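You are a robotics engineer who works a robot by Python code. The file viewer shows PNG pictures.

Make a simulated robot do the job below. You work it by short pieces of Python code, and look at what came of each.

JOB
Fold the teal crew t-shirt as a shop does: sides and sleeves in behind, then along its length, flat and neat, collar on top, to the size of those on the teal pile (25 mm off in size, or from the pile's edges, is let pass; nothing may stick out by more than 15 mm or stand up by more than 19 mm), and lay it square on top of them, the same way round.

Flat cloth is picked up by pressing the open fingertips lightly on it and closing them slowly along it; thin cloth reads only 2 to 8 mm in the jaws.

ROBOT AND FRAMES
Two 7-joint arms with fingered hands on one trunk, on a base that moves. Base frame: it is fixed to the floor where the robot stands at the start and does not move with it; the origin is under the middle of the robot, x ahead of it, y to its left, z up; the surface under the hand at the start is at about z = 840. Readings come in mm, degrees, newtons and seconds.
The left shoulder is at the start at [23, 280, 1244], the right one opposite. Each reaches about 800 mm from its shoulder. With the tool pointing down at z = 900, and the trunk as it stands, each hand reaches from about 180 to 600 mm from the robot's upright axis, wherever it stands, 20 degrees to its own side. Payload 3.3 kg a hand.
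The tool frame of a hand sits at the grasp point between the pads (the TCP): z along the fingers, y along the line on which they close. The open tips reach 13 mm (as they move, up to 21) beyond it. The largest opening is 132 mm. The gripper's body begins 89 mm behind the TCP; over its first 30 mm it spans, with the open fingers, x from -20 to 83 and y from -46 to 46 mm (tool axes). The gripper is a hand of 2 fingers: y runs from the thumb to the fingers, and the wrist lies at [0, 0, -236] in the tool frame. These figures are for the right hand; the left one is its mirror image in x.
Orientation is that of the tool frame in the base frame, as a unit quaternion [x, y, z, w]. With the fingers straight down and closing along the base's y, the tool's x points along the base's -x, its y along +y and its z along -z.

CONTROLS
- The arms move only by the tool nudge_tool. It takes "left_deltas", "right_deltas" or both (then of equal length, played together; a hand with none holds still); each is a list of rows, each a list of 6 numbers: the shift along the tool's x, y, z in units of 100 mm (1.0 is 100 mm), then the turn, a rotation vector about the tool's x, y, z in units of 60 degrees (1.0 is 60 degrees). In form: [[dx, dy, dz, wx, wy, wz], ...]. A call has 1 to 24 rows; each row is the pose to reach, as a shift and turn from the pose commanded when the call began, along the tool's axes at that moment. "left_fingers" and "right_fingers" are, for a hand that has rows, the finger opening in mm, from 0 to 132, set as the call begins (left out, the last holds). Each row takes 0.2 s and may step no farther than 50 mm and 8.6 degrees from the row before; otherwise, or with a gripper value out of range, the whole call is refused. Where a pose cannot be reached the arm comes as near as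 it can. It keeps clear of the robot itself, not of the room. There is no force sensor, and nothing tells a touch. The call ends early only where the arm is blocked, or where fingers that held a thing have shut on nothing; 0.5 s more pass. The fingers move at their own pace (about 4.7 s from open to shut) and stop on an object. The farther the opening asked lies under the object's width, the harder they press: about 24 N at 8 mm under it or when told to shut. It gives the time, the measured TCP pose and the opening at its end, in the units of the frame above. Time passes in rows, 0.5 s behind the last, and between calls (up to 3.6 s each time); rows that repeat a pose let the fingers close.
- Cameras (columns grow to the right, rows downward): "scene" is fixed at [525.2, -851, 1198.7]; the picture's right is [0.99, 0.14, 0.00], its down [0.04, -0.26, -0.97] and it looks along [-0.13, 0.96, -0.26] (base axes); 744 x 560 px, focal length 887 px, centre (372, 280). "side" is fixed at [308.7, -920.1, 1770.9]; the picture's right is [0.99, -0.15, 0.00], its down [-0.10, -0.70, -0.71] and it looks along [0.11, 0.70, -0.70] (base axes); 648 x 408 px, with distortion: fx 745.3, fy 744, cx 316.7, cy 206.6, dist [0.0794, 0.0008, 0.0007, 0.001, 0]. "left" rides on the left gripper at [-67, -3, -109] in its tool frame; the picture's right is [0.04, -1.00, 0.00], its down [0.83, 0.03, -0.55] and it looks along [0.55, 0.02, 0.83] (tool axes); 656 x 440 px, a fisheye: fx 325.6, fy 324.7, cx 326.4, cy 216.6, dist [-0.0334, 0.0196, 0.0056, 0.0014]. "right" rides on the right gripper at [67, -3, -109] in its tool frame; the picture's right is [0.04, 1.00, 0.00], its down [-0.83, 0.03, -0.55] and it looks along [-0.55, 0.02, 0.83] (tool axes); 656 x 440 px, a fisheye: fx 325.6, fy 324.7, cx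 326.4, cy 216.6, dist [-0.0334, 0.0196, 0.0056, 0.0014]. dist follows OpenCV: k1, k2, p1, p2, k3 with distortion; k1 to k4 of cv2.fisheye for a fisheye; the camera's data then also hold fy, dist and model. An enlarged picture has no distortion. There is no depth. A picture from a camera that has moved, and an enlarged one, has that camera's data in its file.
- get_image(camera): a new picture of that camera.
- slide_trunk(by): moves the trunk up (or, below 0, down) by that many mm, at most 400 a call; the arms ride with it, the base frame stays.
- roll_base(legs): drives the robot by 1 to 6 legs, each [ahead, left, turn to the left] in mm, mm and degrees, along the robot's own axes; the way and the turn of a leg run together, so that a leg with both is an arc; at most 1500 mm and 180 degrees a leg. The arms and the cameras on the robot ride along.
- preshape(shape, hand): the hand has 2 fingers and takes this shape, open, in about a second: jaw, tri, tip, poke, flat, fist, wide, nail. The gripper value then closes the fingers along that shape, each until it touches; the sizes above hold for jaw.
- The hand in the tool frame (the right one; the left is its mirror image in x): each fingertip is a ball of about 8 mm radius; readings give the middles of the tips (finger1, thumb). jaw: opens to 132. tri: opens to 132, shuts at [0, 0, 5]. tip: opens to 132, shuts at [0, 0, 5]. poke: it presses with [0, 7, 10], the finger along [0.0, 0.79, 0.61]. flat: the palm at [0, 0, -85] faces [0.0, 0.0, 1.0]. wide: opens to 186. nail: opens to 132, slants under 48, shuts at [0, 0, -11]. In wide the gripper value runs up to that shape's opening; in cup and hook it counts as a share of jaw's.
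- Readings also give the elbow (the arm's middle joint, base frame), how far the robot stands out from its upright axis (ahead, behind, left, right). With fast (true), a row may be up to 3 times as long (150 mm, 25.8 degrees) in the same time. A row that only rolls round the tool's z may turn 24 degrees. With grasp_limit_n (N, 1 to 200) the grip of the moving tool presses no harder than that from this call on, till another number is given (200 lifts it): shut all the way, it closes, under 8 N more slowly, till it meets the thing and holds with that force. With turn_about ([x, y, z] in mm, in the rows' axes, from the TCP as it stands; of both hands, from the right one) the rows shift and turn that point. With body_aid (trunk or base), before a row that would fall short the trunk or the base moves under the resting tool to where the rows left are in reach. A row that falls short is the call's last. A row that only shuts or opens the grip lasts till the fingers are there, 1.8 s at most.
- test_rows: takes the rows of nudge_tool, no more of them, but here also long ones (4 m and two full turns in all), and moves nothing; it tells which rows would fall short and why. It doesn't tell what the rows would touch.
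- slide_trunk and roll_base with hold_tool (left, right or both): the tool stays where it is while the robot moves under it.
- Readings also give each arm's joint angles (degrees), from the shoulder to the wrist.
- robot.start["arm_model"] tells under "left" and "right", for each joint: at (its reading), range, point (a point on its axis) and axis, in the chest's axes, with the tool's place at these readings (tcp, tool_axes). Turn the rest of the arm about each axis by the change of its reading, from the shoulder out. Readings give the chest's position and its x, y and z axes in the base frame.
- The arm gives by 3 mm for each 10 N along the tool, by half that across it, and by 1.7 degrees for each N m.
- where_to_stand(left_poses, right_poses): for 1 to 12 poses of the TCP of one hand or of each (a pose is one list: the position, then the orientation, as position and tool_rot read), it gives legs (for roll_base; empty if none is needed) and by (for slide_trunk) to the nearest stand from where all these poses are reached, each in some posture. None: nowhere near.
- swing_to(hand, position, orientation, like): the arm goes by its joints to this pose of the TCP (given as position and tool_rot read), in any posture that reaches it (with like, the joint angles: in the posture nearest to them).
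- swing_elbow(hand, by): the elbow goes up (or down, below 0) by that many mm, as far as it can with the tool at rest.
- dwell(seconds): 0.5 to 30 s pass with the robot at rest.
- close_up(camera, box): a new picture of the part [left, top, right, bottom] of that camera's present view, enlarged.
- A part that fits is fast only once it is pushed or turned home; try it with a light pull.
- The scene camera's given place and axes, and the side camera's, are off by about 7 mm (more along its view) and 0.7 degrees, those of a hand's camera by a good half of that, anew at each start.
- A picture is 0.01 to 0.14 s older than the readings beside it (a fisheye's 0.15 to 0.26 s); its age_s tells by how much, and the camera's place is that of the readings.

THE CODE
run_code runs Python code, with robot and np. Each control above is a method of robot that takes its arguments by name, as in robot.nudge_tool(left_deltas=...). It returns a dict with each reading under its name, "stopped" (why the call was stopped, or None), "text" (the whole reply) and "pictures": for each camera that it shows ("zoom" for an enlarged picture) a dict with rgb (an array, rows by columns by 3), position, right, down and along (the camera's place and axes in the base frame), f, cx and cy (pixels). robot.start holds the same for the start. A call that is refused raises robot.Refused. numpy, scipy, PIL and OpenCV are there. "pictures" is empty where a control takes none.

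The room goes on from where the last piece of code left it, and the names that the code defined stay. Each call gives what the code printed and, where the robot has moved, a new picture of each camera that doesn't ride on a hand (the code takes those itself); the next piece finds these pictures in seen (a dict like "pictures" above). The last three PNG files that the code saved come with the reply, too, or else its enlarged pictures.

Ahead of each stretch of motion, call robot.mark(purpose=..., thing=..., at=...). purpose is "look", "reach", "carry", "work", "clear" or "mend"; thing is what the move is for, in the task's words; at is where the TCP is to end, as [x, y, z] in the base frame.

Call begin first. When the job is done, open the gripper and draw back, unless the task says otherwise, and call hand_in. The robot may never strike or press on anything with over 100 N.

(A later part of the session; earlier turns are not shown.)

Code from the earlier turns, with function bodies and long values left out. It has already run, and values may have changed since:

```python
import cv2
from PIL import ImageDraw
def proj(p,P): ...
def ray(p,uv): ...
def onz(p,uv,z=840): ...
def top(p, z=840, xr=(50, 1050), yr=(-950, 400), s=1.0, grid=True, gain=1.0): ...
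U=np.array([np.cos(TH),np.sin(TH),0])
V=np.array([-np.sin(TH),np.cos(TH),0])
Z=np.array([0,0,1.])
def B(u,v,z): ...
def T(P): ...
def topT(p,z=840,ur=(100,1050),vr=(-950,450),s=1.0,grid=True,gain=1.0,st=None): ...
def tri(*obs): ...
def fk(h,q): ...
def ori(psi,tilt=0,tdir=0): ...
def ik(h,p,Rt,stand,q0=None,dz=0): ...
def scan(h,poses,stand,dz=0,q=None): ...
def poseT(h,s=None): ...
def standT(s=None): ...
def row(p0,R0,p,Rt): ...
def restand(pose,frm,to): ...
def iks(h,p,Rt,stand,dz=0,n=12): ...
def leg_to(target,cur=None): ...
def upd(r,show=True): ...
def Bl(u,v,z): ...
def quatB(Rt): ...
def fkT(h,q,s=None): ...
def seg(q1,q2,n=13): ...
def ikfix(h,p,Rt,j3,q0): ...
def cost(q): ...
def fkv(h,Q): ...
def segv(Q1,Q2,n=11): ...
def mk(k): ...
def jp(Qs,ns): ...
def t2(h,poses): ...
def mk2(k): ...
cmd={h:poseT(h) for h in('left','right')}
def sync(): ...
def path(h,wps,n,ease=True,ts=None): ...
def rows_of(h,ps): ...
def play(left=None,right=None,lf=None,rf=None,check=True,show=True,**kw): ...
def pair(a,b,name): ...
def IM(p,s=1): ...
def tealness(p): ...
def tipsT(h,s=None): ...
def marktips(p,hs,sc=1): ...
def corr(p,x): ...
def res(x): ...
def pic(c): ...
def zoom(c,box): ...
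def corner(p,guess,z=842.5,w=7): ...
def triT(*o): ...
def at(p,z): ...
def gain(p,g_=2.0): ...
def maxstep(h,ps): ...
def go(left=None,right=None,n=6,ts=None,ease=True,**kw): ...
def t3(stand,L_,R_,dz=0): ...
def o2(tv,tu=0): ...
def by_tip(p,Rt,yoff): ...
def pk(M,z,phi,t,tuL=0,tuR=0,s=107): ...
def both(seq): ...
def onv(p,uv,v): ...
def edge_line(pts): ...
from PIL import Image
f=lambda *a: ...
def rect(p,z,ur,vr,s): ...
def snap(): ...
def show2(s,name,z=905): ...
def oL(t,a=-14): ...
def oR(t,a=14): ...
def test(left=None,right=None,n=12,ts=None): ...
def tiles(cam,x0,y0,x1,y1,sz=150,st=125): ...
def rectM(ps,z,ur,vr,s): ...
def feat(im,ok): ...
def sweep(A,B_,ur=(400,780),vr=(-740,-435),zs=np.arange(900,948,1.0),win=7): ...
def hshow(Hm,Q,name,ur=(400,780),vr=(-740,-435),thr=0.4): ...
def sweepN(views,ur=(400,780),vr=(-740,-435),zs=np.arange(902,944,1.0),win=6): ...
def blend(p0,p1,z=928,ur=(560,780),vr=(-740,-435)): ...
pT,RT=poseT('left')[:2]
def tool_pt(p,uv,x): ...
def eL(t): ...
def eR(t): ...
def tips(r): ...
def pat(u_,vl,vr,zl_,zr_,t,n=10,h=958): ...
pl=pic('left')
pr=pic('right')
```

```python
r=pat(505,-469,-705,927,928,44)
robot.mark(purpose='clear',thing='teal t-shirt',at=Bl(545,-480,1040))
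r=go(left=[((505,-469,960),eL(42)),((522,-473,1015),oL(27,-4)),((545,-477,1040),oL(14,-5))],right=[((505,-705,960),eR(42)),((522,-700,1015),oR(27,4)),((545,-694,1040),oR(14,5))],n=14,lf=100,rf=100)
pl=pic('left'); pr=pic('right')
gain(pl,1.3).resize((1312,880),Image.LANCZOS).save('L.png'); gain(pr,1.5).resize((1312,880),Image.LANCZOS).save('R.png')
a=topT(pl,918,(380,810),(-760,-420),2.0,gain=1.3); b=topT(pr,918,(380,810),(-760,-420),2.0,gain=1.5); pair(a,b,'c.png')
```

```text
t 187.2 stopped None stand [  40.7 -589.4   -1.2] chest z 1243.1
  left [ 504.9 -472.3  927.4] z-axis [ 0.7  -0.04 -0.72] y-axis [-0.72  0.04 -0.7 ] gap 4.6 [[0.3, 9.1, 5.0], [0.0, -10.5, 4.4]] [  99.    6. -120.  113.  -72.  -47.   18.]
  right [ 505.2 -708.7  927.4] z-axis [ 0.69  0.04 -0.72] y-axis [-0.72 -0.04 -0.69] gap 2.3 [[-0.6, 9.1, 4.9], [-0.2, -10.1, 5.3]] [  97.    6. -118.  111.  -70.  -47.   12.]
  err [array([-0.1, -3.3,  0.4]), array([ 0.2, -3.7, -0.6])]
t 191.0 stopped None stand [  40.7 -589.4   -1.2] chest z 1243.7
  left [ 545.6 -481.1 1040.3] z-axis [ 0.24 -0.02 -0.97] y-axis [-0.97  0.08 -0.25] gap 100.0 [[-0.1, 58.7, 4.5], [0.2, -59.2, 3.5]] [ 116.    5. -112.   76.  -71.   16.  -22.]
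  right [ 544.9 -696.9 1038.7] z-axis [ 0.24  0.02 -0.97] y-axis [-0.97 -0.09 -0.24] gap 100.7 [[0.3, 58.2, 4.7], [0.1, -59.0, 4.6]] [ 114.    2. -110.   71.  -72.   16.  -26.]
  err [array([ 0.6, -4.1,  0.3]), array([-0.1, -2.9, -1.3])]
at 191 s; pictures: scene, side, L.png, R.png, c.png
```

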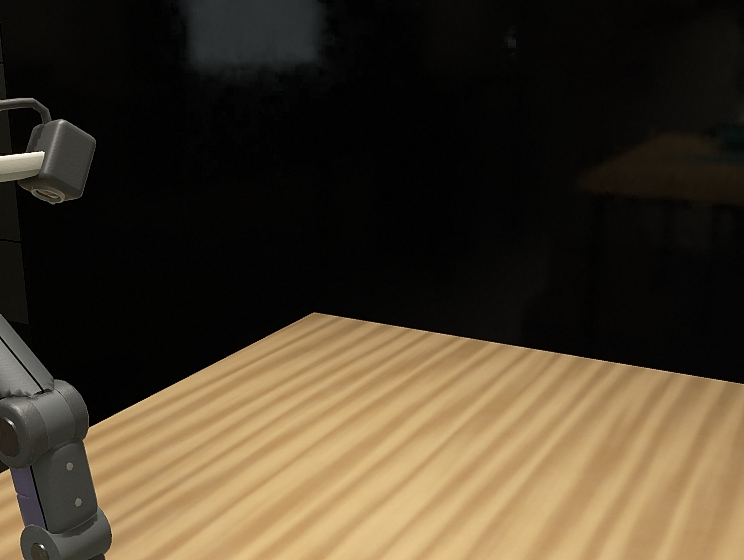

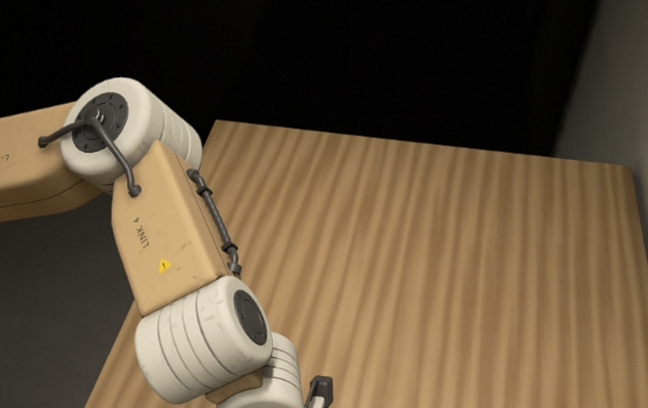

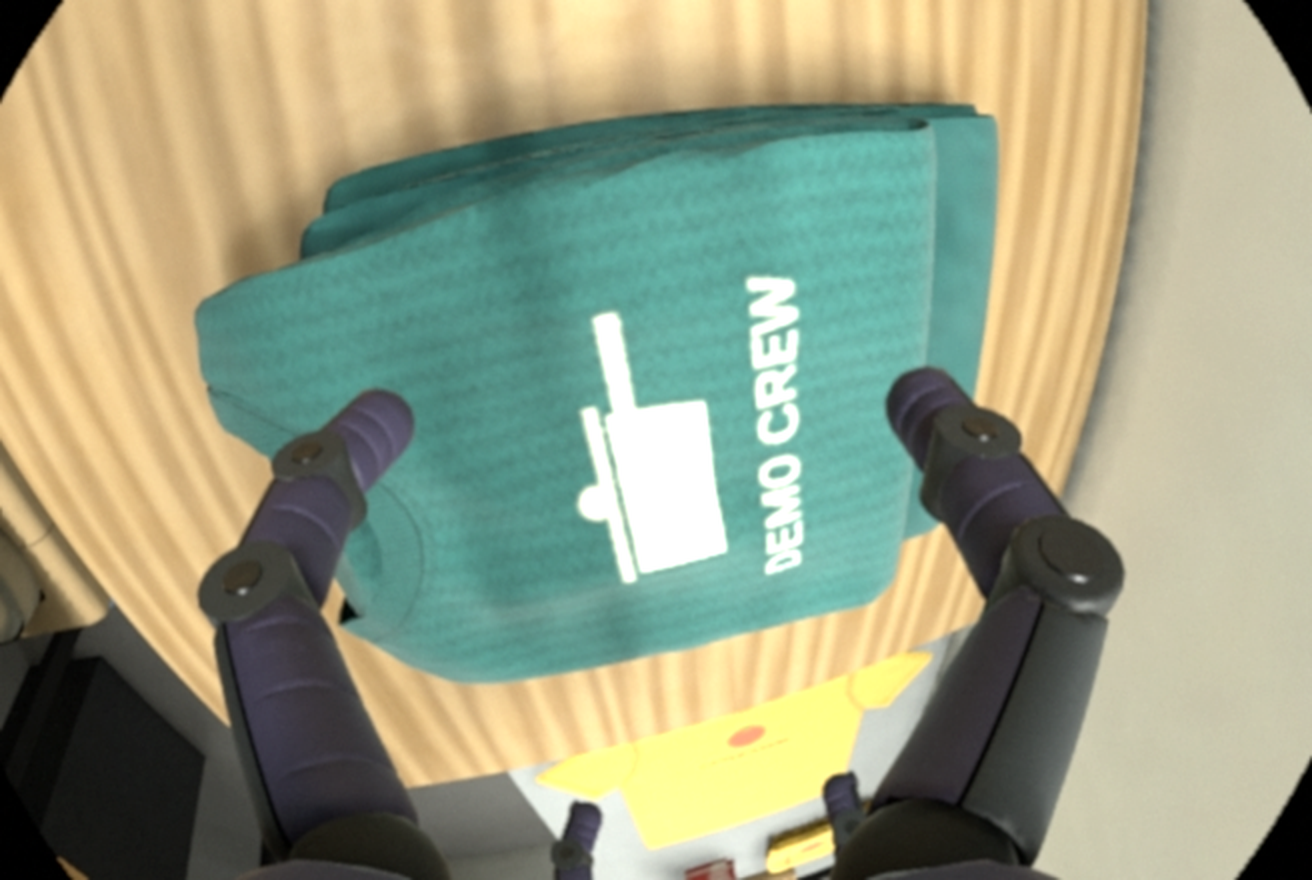

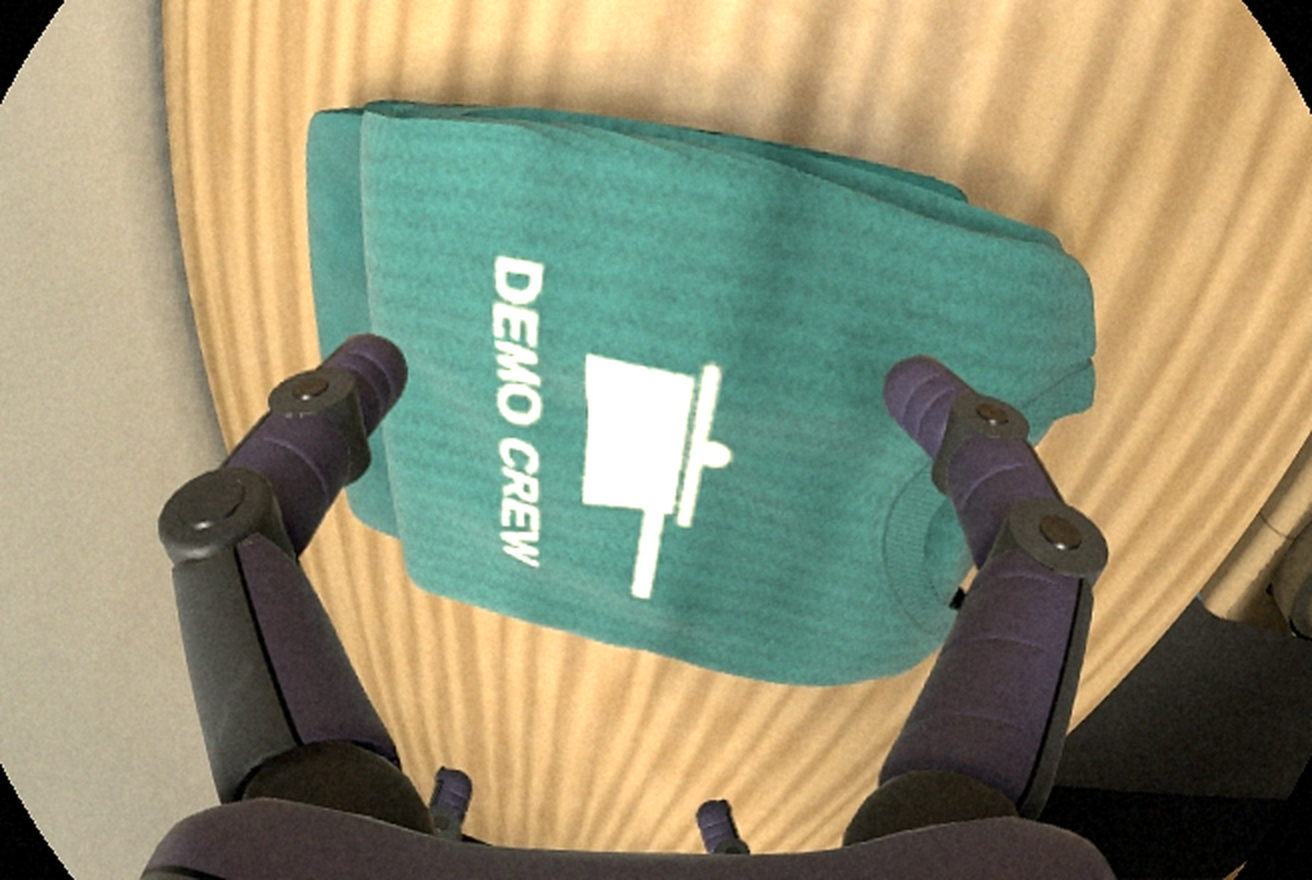

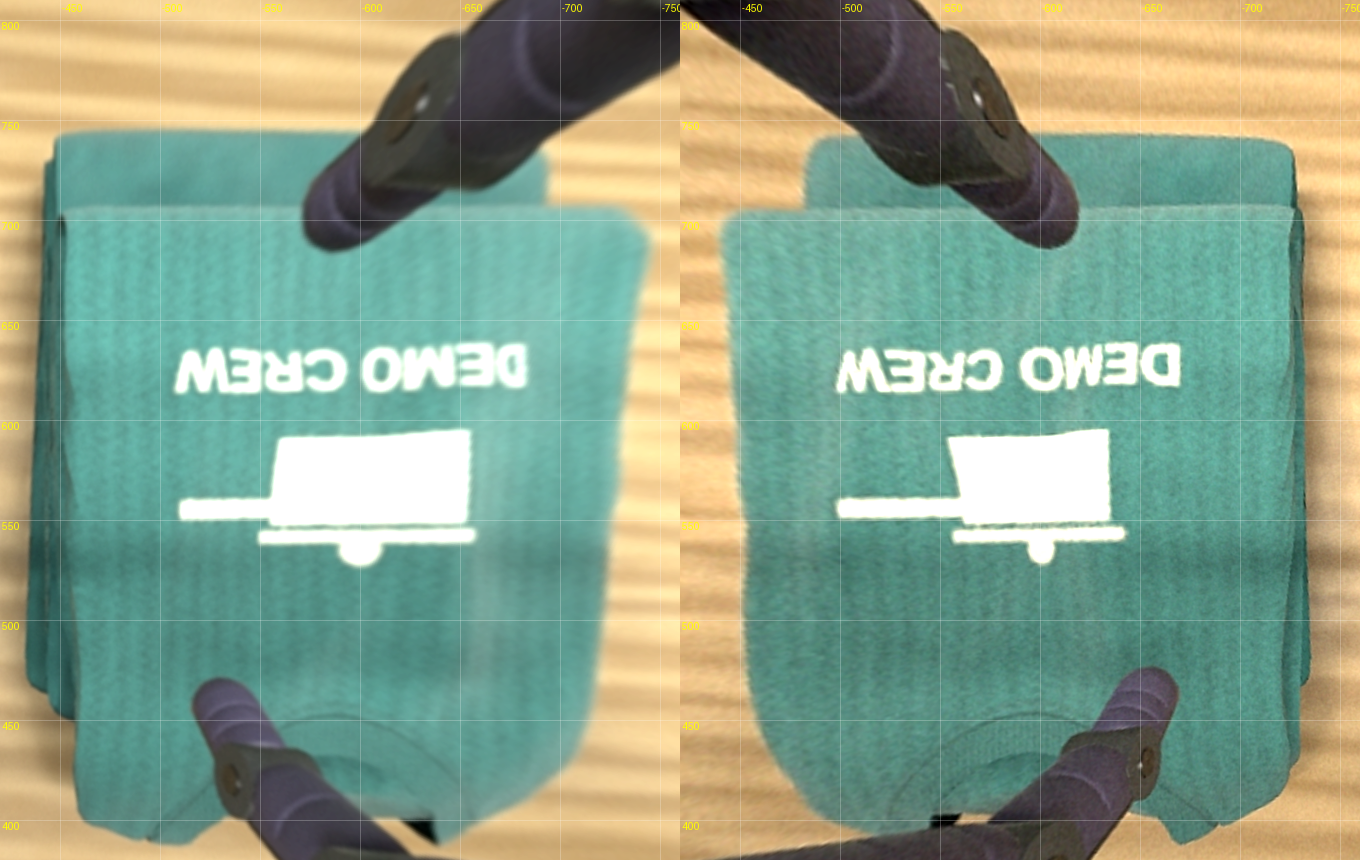

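```python
def fake(p,hand,pos,Rt):
    p0,R0=poseT(hand)[:2]; q=dict(p)
    M=np.array([U,V,Z]).T
    D=M@(Rt*R0.inv()).as_matrix()@M.T
    q['position']=M@(np.array(pos)+ (Rt*R0.inv()).apply(T(np.array(p['position']))-p0))
    for k_ in('right','down','along'): q[k_]=D@np.array(p[k_])
    return q
q1=fake(pl,'left',(738.7,-462.1,932.8),eL(60)); q3=fake(pl,'left',(597.6,-467.4,931.2),eL(59))
def onvT(p,uv,v):
    o=T(np.array(p['position'])); d=T(np.array(p['position'])+ray(p,uv))-o; return (o+d*(v-o[1])/d[1]).round(0)
for nm,q,a_ in(('pat1',q1,[(278,155),(247,140),(222,140)]),('pat3',q3,[(405,83),(362,76),(338,77)])): print(nm,[onvT(q,x,-451).tolist() for x in a_])
print('text W pat1',T(onz(q1,(228,352),926)).round(0),'pat3',T(onz(q3,(383,186),926)).round(0))
h2=lambda *a:(a[0]/2,a[1]/2)
for nm,a_,b_ in[('W top-left',(748,278),(538,566)),('D corner',(772,573),(497,258)),('pan far-left',(706,402),(583,502)),('pan far-right',(727,552),(588,354)),('handle',(618,313),(634,596)),('lid right',(628,582),(710,365)),('lid left',(590,408),(684,526))]:
    print(nm,triT((pl,h2(*a_)),(pr,h2(*b_))))
print('far edge',[T(onz(pl,h2(*x),915))[:2].round(0).tolist() for x in[(932,130),(930,300)]],[T(onz(pr,h2(*x),915))[:2].round(0).tolist() for x in[(362,115),(370,300)]])
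print('pile far edge',[T(onz(pl,h2(*x),885))[:2].round(0).tolist() for x in[(995,125),(988,300)]],[T(onz(pr,h2(*x),885))[:2].round(0).tolist() for x in[(310,125),(316,300)]])
zl=zoom('left',[80,110,240,270]); zr=zoom('right',[430,80,590,240]); pair(gain(zl,1.4),gain(zr,1.6),'a.png')
```

```text
pat1 [[757.0, -451.0, 899.0], [767.0, -451.0, 870.0], [763.0, -451.0, 853.0]]
pat3 [[755.0, -451.0, 913.0], [765.0, -451.0, 871.0], [755.0, -451.0, 853.0]]
text W pat1 [ 678. -487.  926.] pat3 [ 676. -500.  926.]
W top-left (array([ 612.1, -505.2,  923.8]), [0.6, 0.6])
D corner (array([ 624. , -673.9,  929.3]), [7.0, 7.0])
pan far-left (array([ 590.2, -557.9,  922.6]), [0.5, 0.5])
pan far-right (array([ 591.2, -641.2,  931.4]), [0.6, 0.6])
handle (array([ 558.6, -507.1,  926.4]), [1.0, 1.0])
lid right (array([ 542.4, -647. ,  927.8]), [1.2, 1.2])
lid left (array([ 542. , -552.4,  914. ]), [0.7, 0.7])
far edge [[707.0, -454.0], [709.0, -537.0]] [[709.0, -724.0], [708.0, -635.0]]
pile far edge [[773.0, -458.0], [777.0, -561.0]] [[769.0, -714.0], [772.0, -612.0]]
at 191 s; pictures: a.png
```

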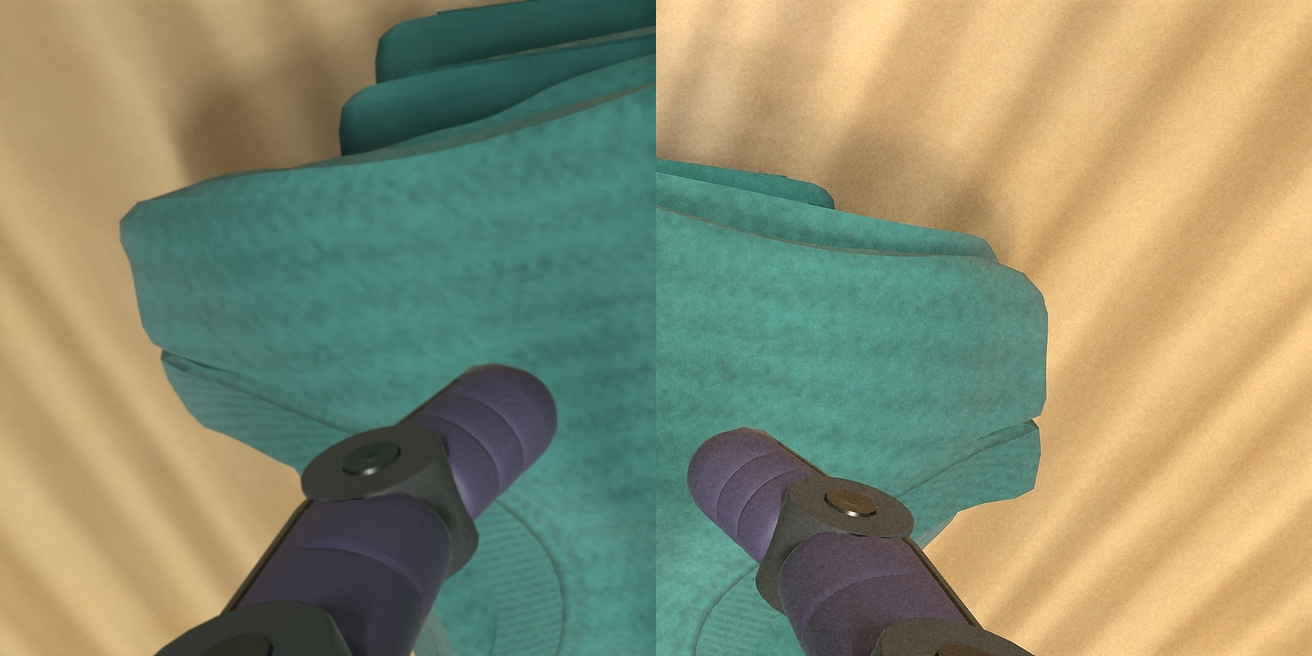

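```python
def mL(t): return oL(t,-7)
def mR(t): return oR(t,7)
print(test(left=[((688,-490,985),mL(57)),((688,-490,930),mL(57)),((750,-490,930),mL(57))],right=[((688,-679,985),mR(57)),((688,-679,930),mR(57)),((750,-679,930),mR(57))],n=20)[:500])
robot.mark(purpose='mend',thing='teal t-shirt, slid off square on the pile',at=Bl(688,-493,930))
r=go(left=[((630,-485,1025),oL(38,-6)),((686,-490,985),mL(57))],right=[((630,-686,1025),oR(38,6)),((686,-679,985),mR(57))],n=15,lf=4,rf=4)
r=go(left=[((688,-490,930),mL(57))],right=[((688,-679,931),mR(57))],n=7)
pl=pic('left'); pr=pic('right'); pl0,pr0=pl,pr
pair(gain(pl,1.4),gain(pr,1.5),'L.png')
```

```text
every row is in reach
left fingertips at the last pose, as now bent (base frame): [[529.0, -695.0, 879.0], [586.0, -722.0, 978.0]]
right fingertips at the last pose, as now bent (base frame): [[467.0, -880.0, 878.0], [529.0, -893.0, 976.0]]
t 195.2 stopped None stand [  40.7 -589.4   -1.2] chest z 1243.7
  left [ 686.2 -492.9  985.3] z-axis [ 0.83 -0.1  -0.54] y-axis [-0.54  0.07 -0.84] gap 31.7 [[-0.5, 10.0, 4.1], [0.3, -38.6, 4.7]] [ 100.    8. -126.   79.  -33.  -37.  -29.]
  right [ 686.1 -681.9  983.4] z-axis [ 0.83  0.11 -0.55] y-axis [-0.55 -0.07 -0.84] gap 29.7 [[-0.2, 9.3, 4.5], [0.3, -35.8, 5.0]] [  98.    4. -124.   74.  -32.  -35.  -31.]
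  err [array([ 0.2, -2.9,  0.3]), array([ 0.1, -2.9, -1.6])]
t 197.7 stopped None stand [  40.7 -589.4   -1.2] chest z 1243.8
  left [ 687.9 -493.5  930.8] z-axis [ 0.83 -0.1  -0.54] y-axis [-0.54  0.07 -0.84] gap 4.6 [[-0.5, 9.1, 3.7], [0.2, -10.1, 4.1]] [  91.    7. -127.   72.  -25.  -39.  -36.]
  right [ 688.1 -681.2  931. ] z-axis [ 0.83  0.11 -0.55] y-axis [-0.55 -0.07 -0.83] gap 3.0 [[-0.7, 8.2, 4.9], [0.9, -9.5, 4.3]] [  90.    3. -126.   67.  -25.  -36.  -36.]
  err [array([-0.1, -3.5,  0.8]), array([ 0.1, -2.2,  0. ])]
at 198 s; pictures: scene, side, L.png
```

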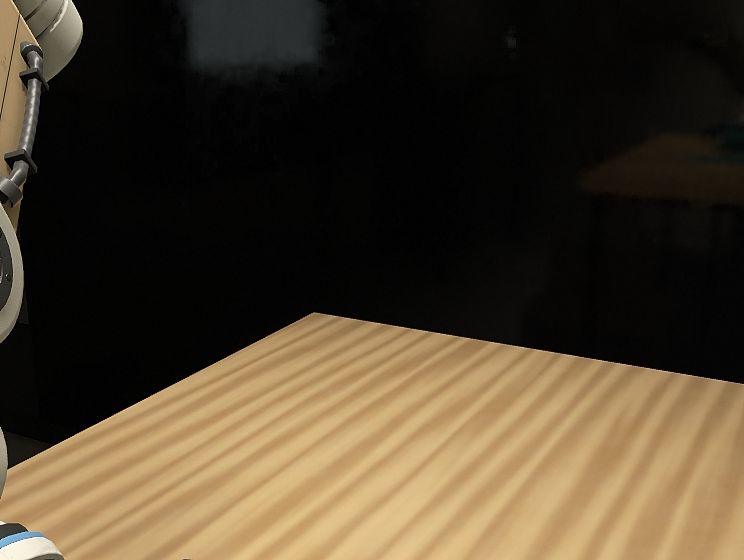

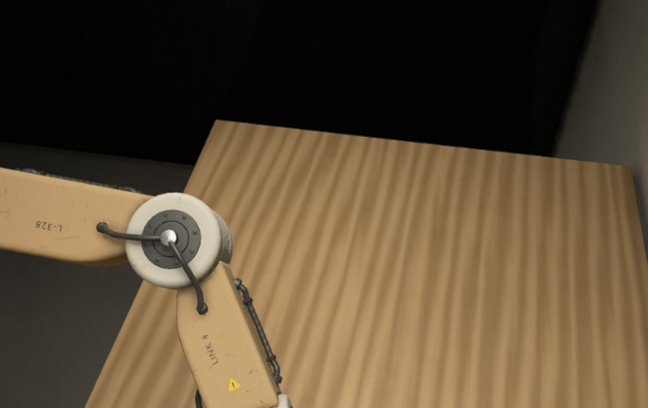

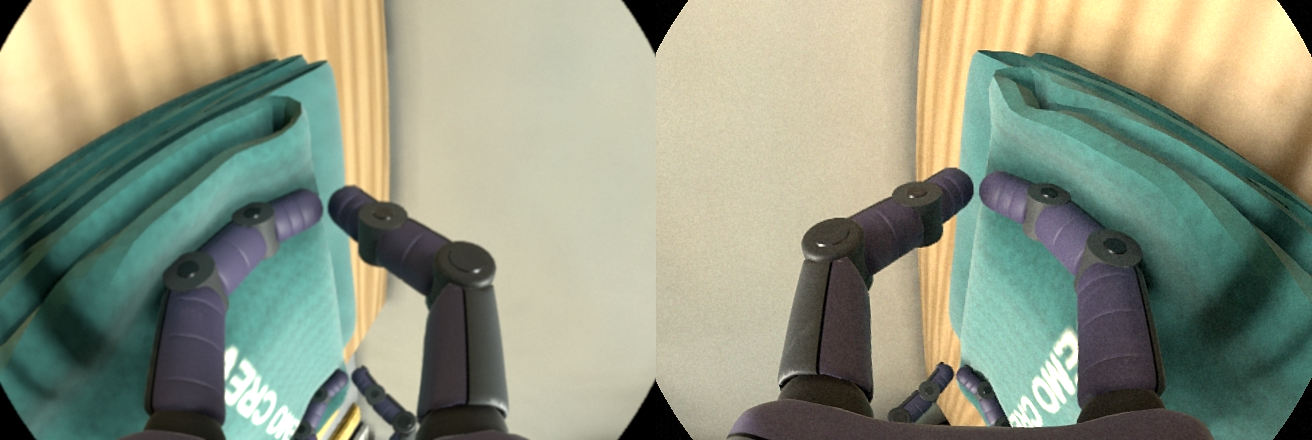

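```python
robot.mark(purpose='mend',thing='teal t-shirt, slid off square on the pile',at=Bl(713,-493,927))
r=go(left=[((689,-490,927),mL(57)),((713,-490,927),mL(57))],right=[((689,-679,928),mR(57)),((713,-679,928),mR(57))],n=8,ts=[0,.25,1])
pl=pic('left'); pr=pic('right')
W=Image.new('RGB',(1312,880)); W.paste(gain(pl0,1.5),(0,0)); W.paste(gain(pr0,1.7),(656,0)); W.paste(gain(pl,1.5),(0,440)); W.paste(gain(pr,1.7),(656,440)); W.save('L.png')
```

```text
t 199.9 stopped None stand [  40.7 -589.4   -1.2] chest z 1243.3
  left [ 711.2 -493.9  929.5] z-axis [ 0.83 -0.1  -0.55] y-axis [-0.55  0.07 -0.84] gap 5.0 [[0.9, 9.6, 4.6], [0.2, -10.1, 4.1]] [  88.    5. -125.   62.  -23.  -33.  -41.]
  right [ 711.6 -680.7  930.4] z-axis [ 0.83  0.11 -0.55] y-axis [-0.55 -0.07 -0.83] gap 4.0 [[0.6, 10.4, 4.9], [0.9, -9.5, 4.3]] [  87.    1. -123.   56.  -23.  -31.  -43.]
  err [array([-1.8, -3.9,  2.5]), array([-1.4, -1.7,  2.4])]
at 200 s; pictures: scene, side, L.png
```

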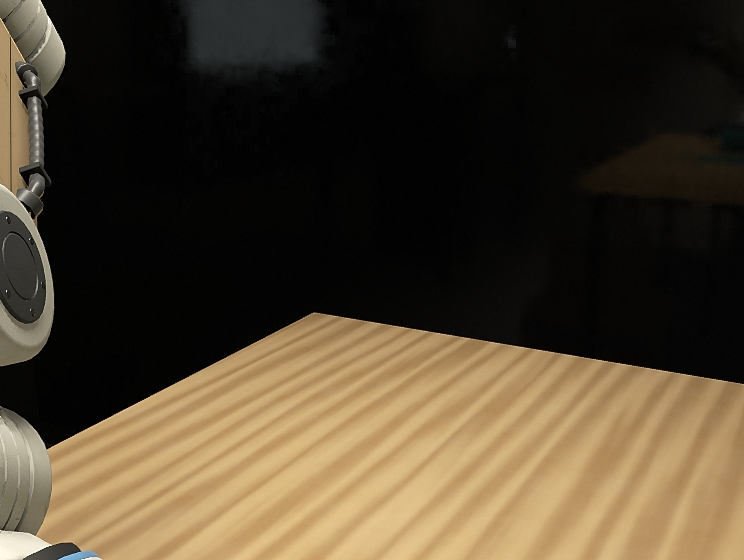

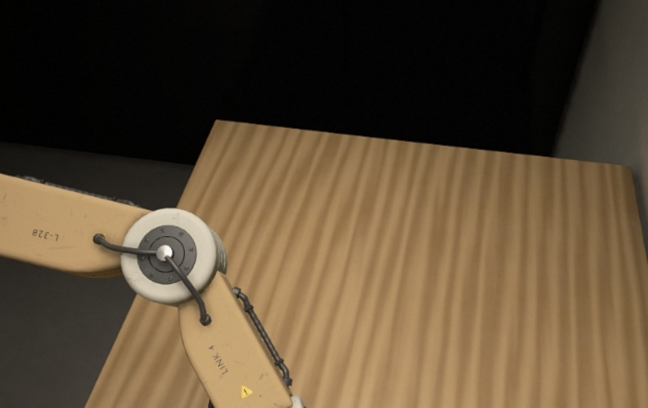

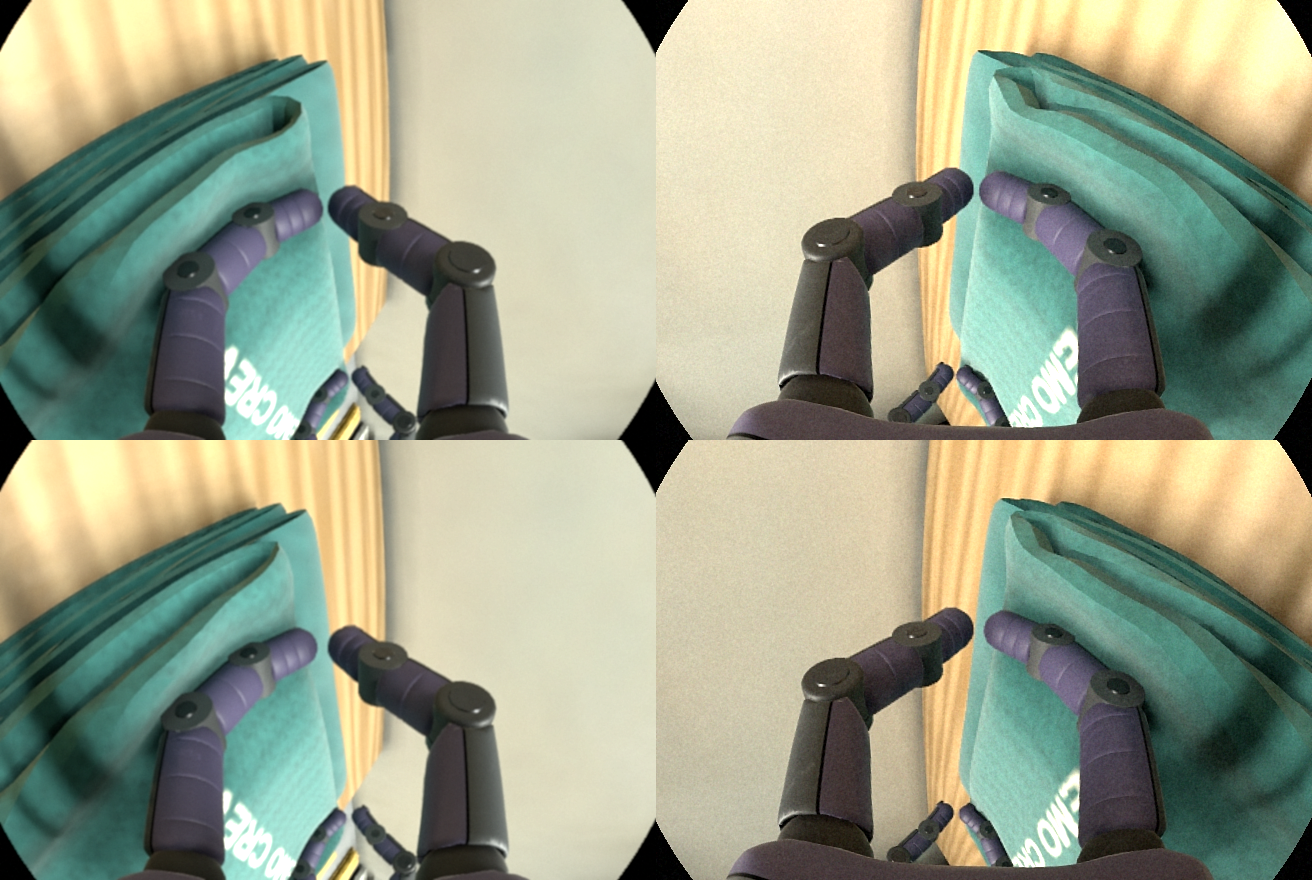

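```python
def sideT(p,v,ur=(560,790),zr=(840,950),s=5,g=1.6):
    us=np.arange(ur[0],ur[1],1/s); zs=np.arange(zr[1],zr[0],-1/s)
    Zz,X=np.meshgrid(zs,us,indexing='ij'); P=X[...,None]*U+v*V+Zz[...,None]*Z
    uv,ok=proj(p,P); uv[~ok]=-10
    im=cv2.remap(p['rgb'],uv[...,0].astype('f4'),uv[...,1].astype('f4'),cv2.INTER_CUBIC)
    I=Image.fromarray(np.clip(im*g,0,255).astype('u1')); D=ImageDraw.Draw(I,'RGBA')
    for x in range(0,1000,20):
        if ur[0]<x<ur[1]: D.line([((x-ur[0])*s,0),((x-ur[0])*s,I.height)],fill=(255,255,255,70)); D.text(((x-ur[0])*s+2,2),str(x),fill=(255,255,0,255))
        if zr[0]<x<zr[1]: D.line([(0,(zr[1]-x)*s),(I.width,(zr[1]-x)*s)],fill=(255,255,255,70)); D.text((2,(zr[1]-x)*s),str(x),fill=(255,255,0,255))
    return I
def stack(ims,name):
    W=Image.new('RGB',(max(i.width for i in ims),sum(i.height for i in ims))); y=0
    for i in ims: W.paste(i,(0,y)); y+=i.height
    W.save(name)
stack([sideT(pl0,-452,zr=(860,940)),sideT(pl,-452,zr=(860,940))],'a.png'); stack([sideT(pr0,-724,zr=(860,940),g=1.9),sideT(pr,-724,zr=(860,940),g=1.9)],'b.png')
pair(topT(pl0,912,(560,800),(-740,-435),2,gain=1.3),topT(pl,912,(560,800),(-740,-435),2,gain=1.3),'c.png')
```

```text
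at 200 s; pictures: a.png, b.png, c.png
```

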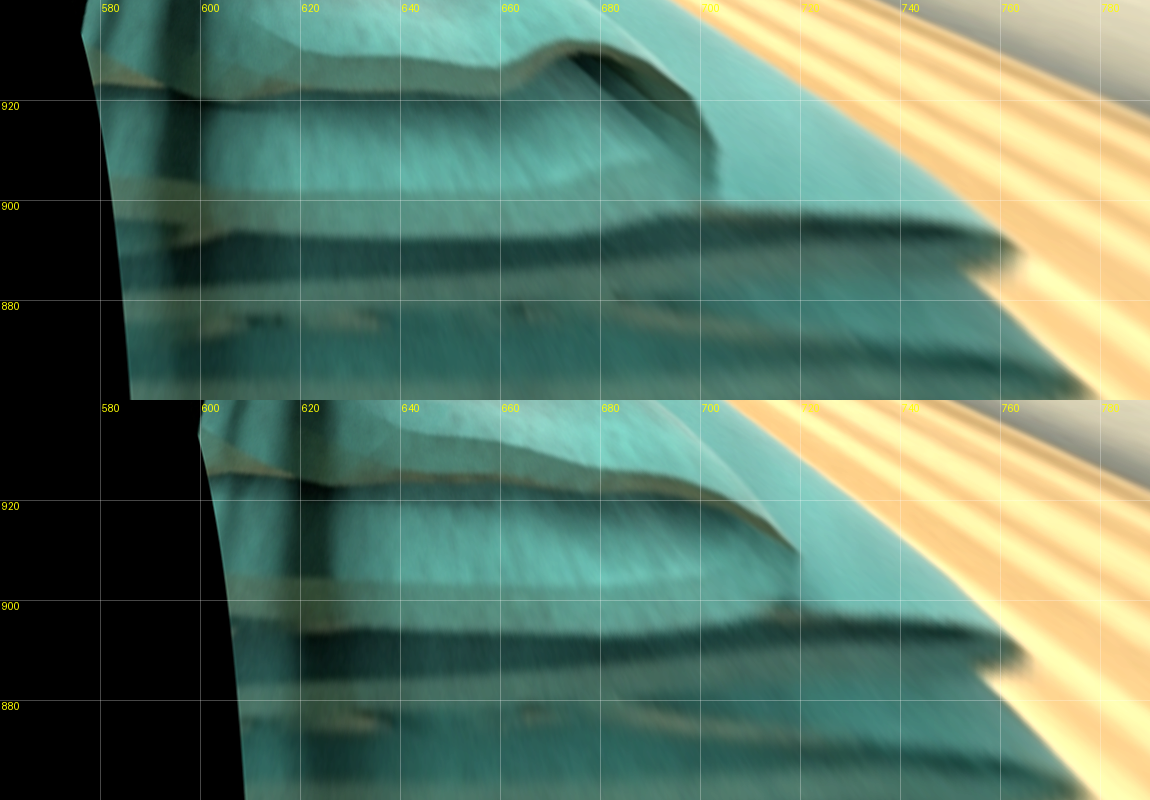

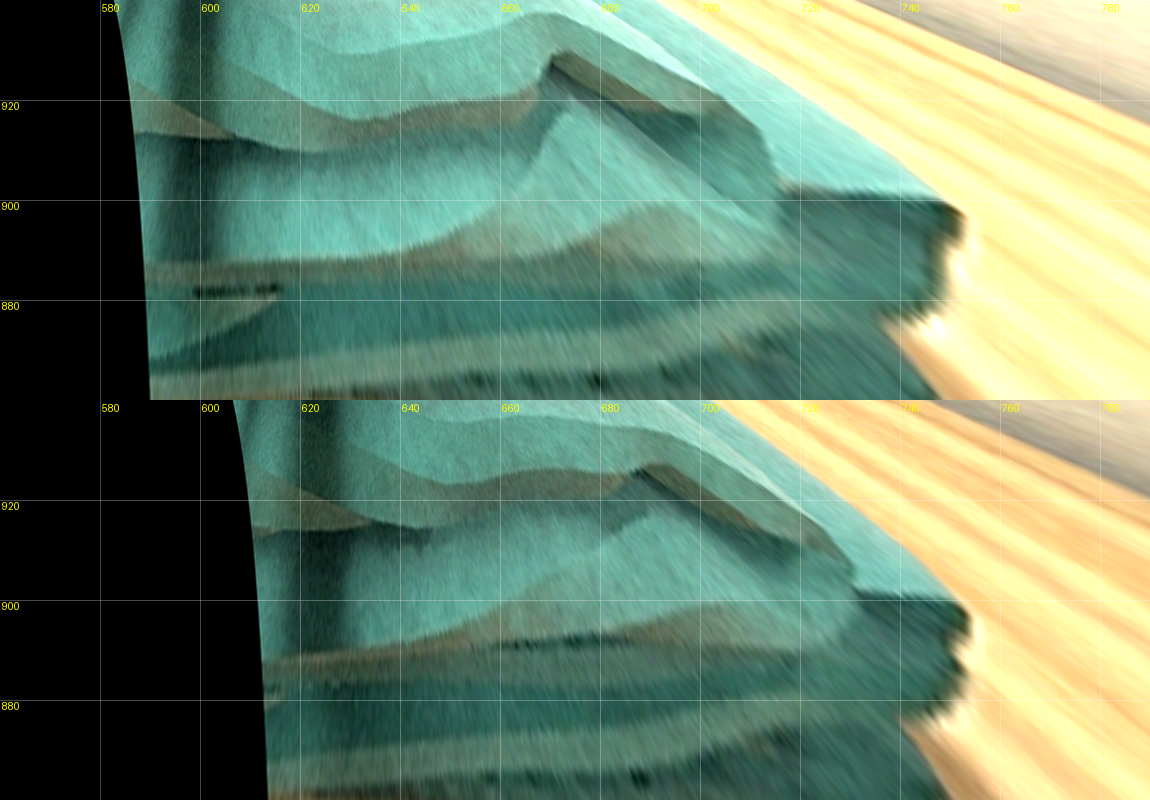

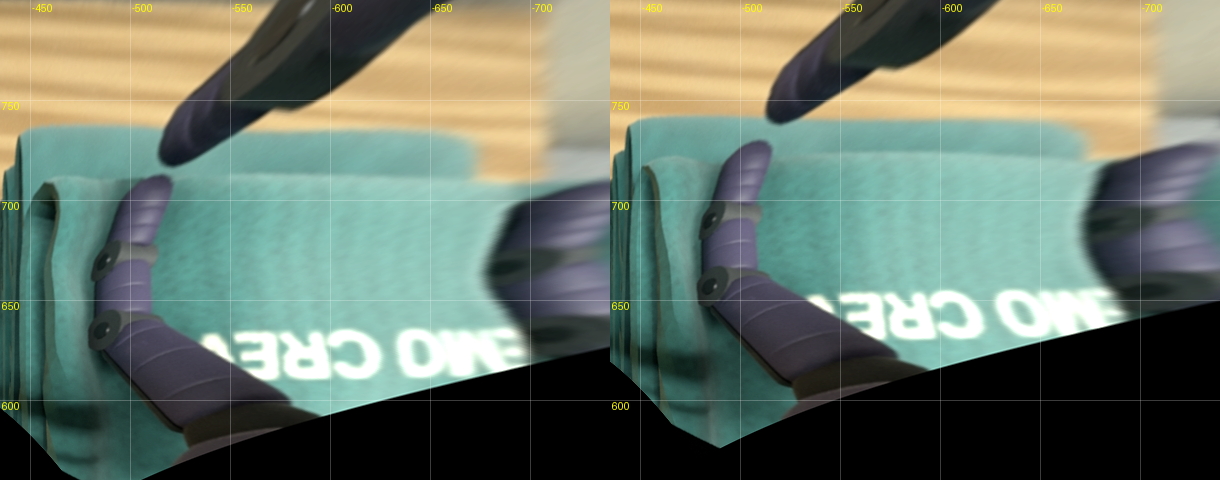

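```python
pl1,pr1=pl,pr
robot.mark(purpose='mend',thing='teal t-shirt, slid off square on the pile',at=Bl(735,-493,927))
r=go(left=[((735,-490,927),mL(57))],right=[((735,-679,928),mR(57))],n=6)
pl=pic('left'); pr=pic('right')
stack([sideT(pl1,-452,zr=(860,940)),sideT(pl,-452,zr=(860,940))],'a.png'); stack([sideT(pr1,-724,zr=(860,940),g=1.9),sideT(pr,-724,zr=(860,940),g=1.9)],'b.png')
pair(topT(pl1,912,(560,800),(-740,-435),2,gain=1.3),topT(pl,912,(560,800),(-740,-435),2,gain=1.3),'c.png')
```

```text
t 201.5 stopped None stand [  40.7 -589.4   -1.2] chest z 1243.3
  left [ 733.7 -493.8  929.7] z-axis [ 0.83 -0.1  -0.55] y-axis [-0.54  0.07 -0.84] gap 5.0 [[0.9, 9.6, 4.6], [0.2, -10.1, 4.1]] [  86.    2. -125.   52.  -22.  -27.  -44.]
  right [ 733.9 -680.5  930.3] z-axis [ 0.83  0.11 -0.55] y-axis [-0.55 -0.07 -0.83] gap 3.6 [[0.6, 10.4, 4.9], [0.9, -9.5, 4.3]] [  84.   -3. -123.   44.  -22.  -24.  -46.]
  err [array([-1.3, -3.8,  2.7]), array([-1.1, -1.5,  2.3])]
at 201 s; pictures: scene, side, a.png, b.png, c.png
```

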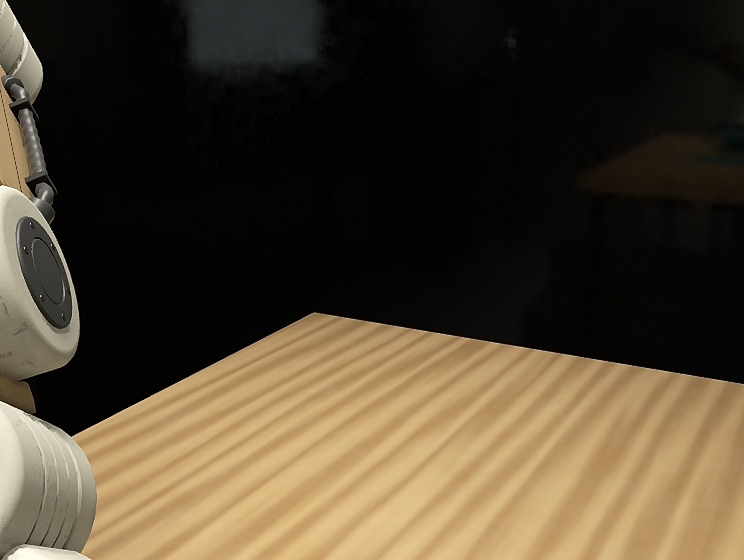

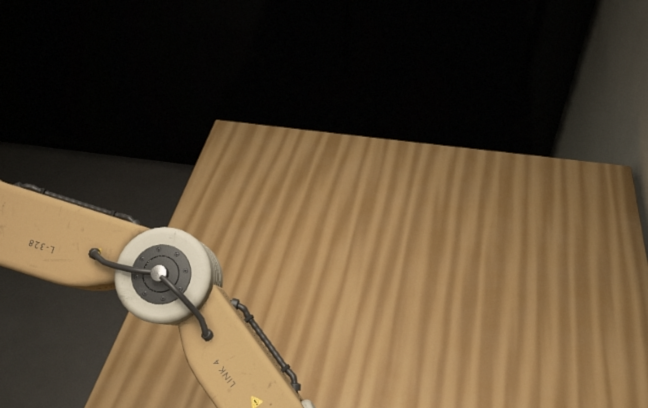

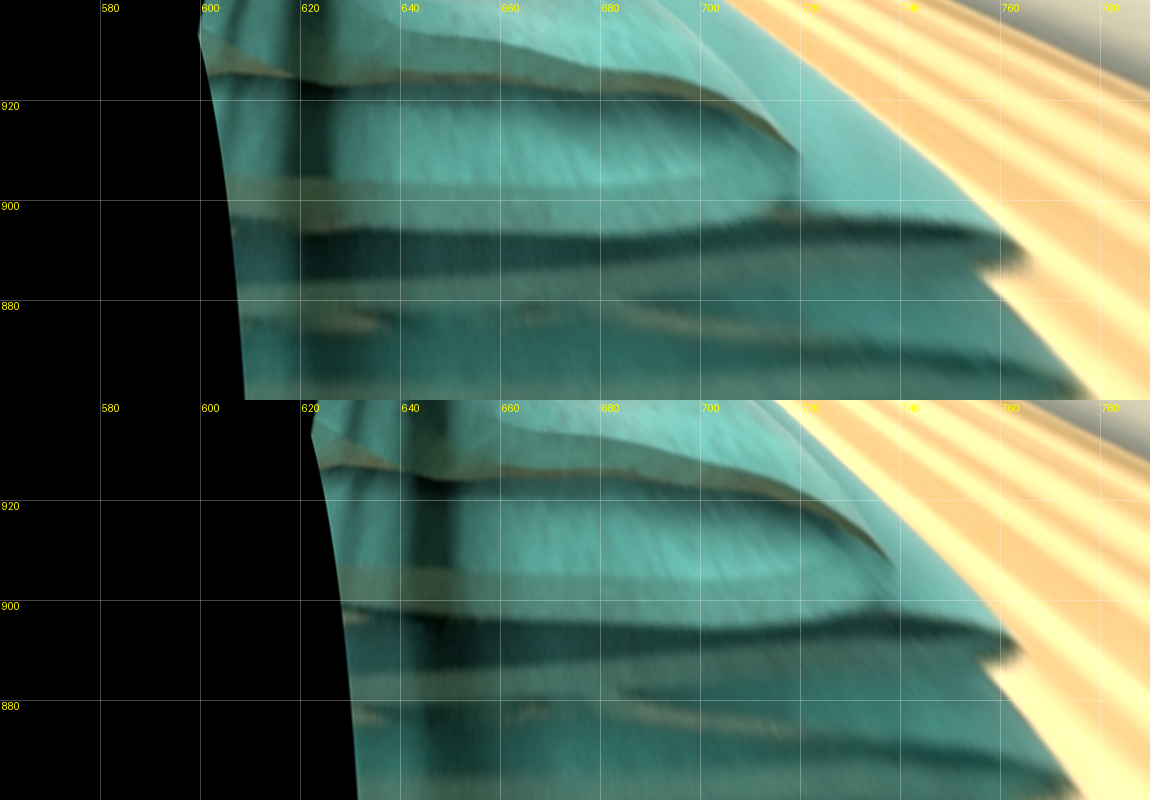

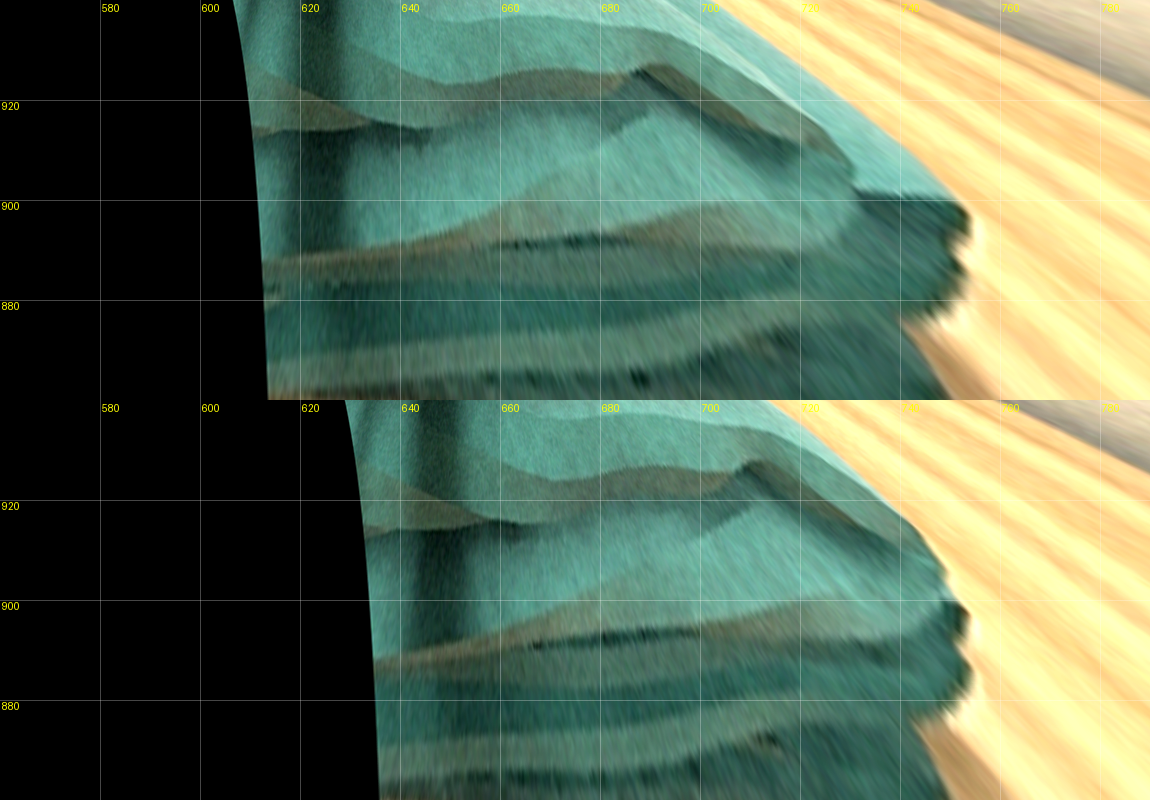

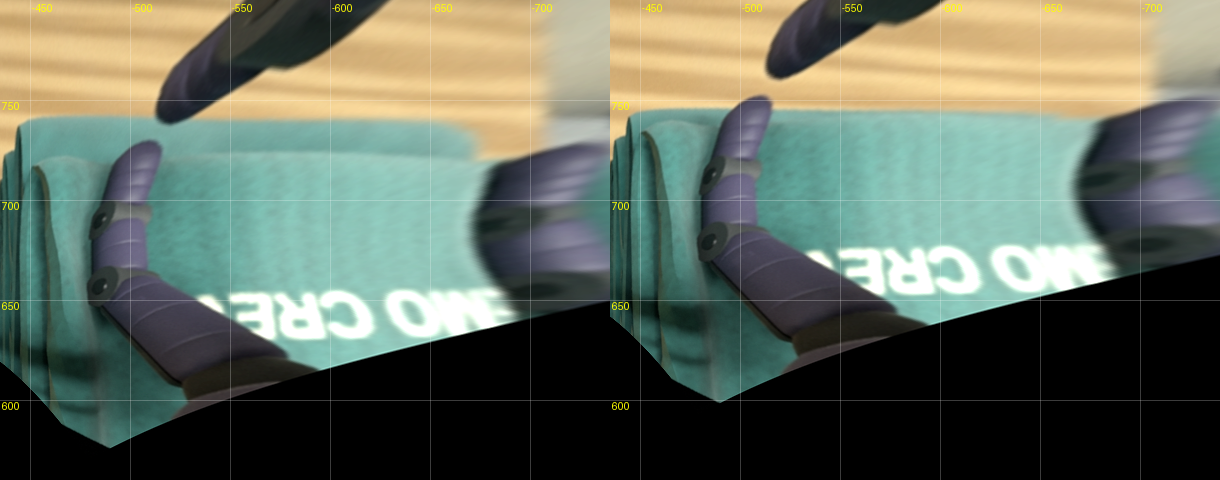

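```python
print(test(left=[((756,-490,927),mL(57)),((756,-490,975),mL(57))],right=[((756,-679,928),mR(57)),((756,-679,975),mR(57))],n=12)[:420])
robot.mark(purpose='mend',thing='teal t-shirt, slid off square on the pile',at=Bl(756,-493,927))
r=go(left=[((756,-490,927),mL(57))],right=[((756,-679,928),mR(57))],n=6)
pl=pic('left'); pr=pic('right')
stack([sideT(pl,-452,zr=(860,940)),sideT(pr,-724,zr=(860,940),g=1.9)],'a.png')
pair(topT(pl,912,(560,800),(-740,-435),2,gain=1.3),topT(pr,912,(560,800),(-740,-435),2,gain=1.5),'c.png')
```

```text
every row is in reach
left fingertips at the last pose, as now bent (base frame): [[558.0, -708.0, 964.0], [568.0, -713.0, 982.0]]
right fingertips at the last pose, as now bent (base frame): [[498.0, -887.0, 963.0], [509.0, -889.0, 980.0]]
t 203.1 stopped None stand [  40.7 -589.4   -1.2] chest z 1243.3
  left [ 755.2 -494.   929.4] z-axis [ 0.83 -0.1  -0.55] y-axis [-0.54  0.07 -0.84] gap 4.6 [[0.9, 9.6, 4.6], [0.2, -10.1, 4.1]] [  83.   -3. -125.   38.  -20.  -19.  -47.]
  right [ 756.5 -680.   930.1] z-axis [ 0.83  0.1  -0.55] y-axis [-0.55 -0.07 -0.83] gap 4.6 [[0.6, 10.4, 4.9], [0.9, -9.5, 4.3]] [  79.  -11. -124.   23.  -20.  -12.  -51.]
  err [array([-0.8, -4. ,  2.4]), array([ 0.5, -1. ,  2.1])]
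at 203 s; pictures: scene, side, a.png, c.png
```

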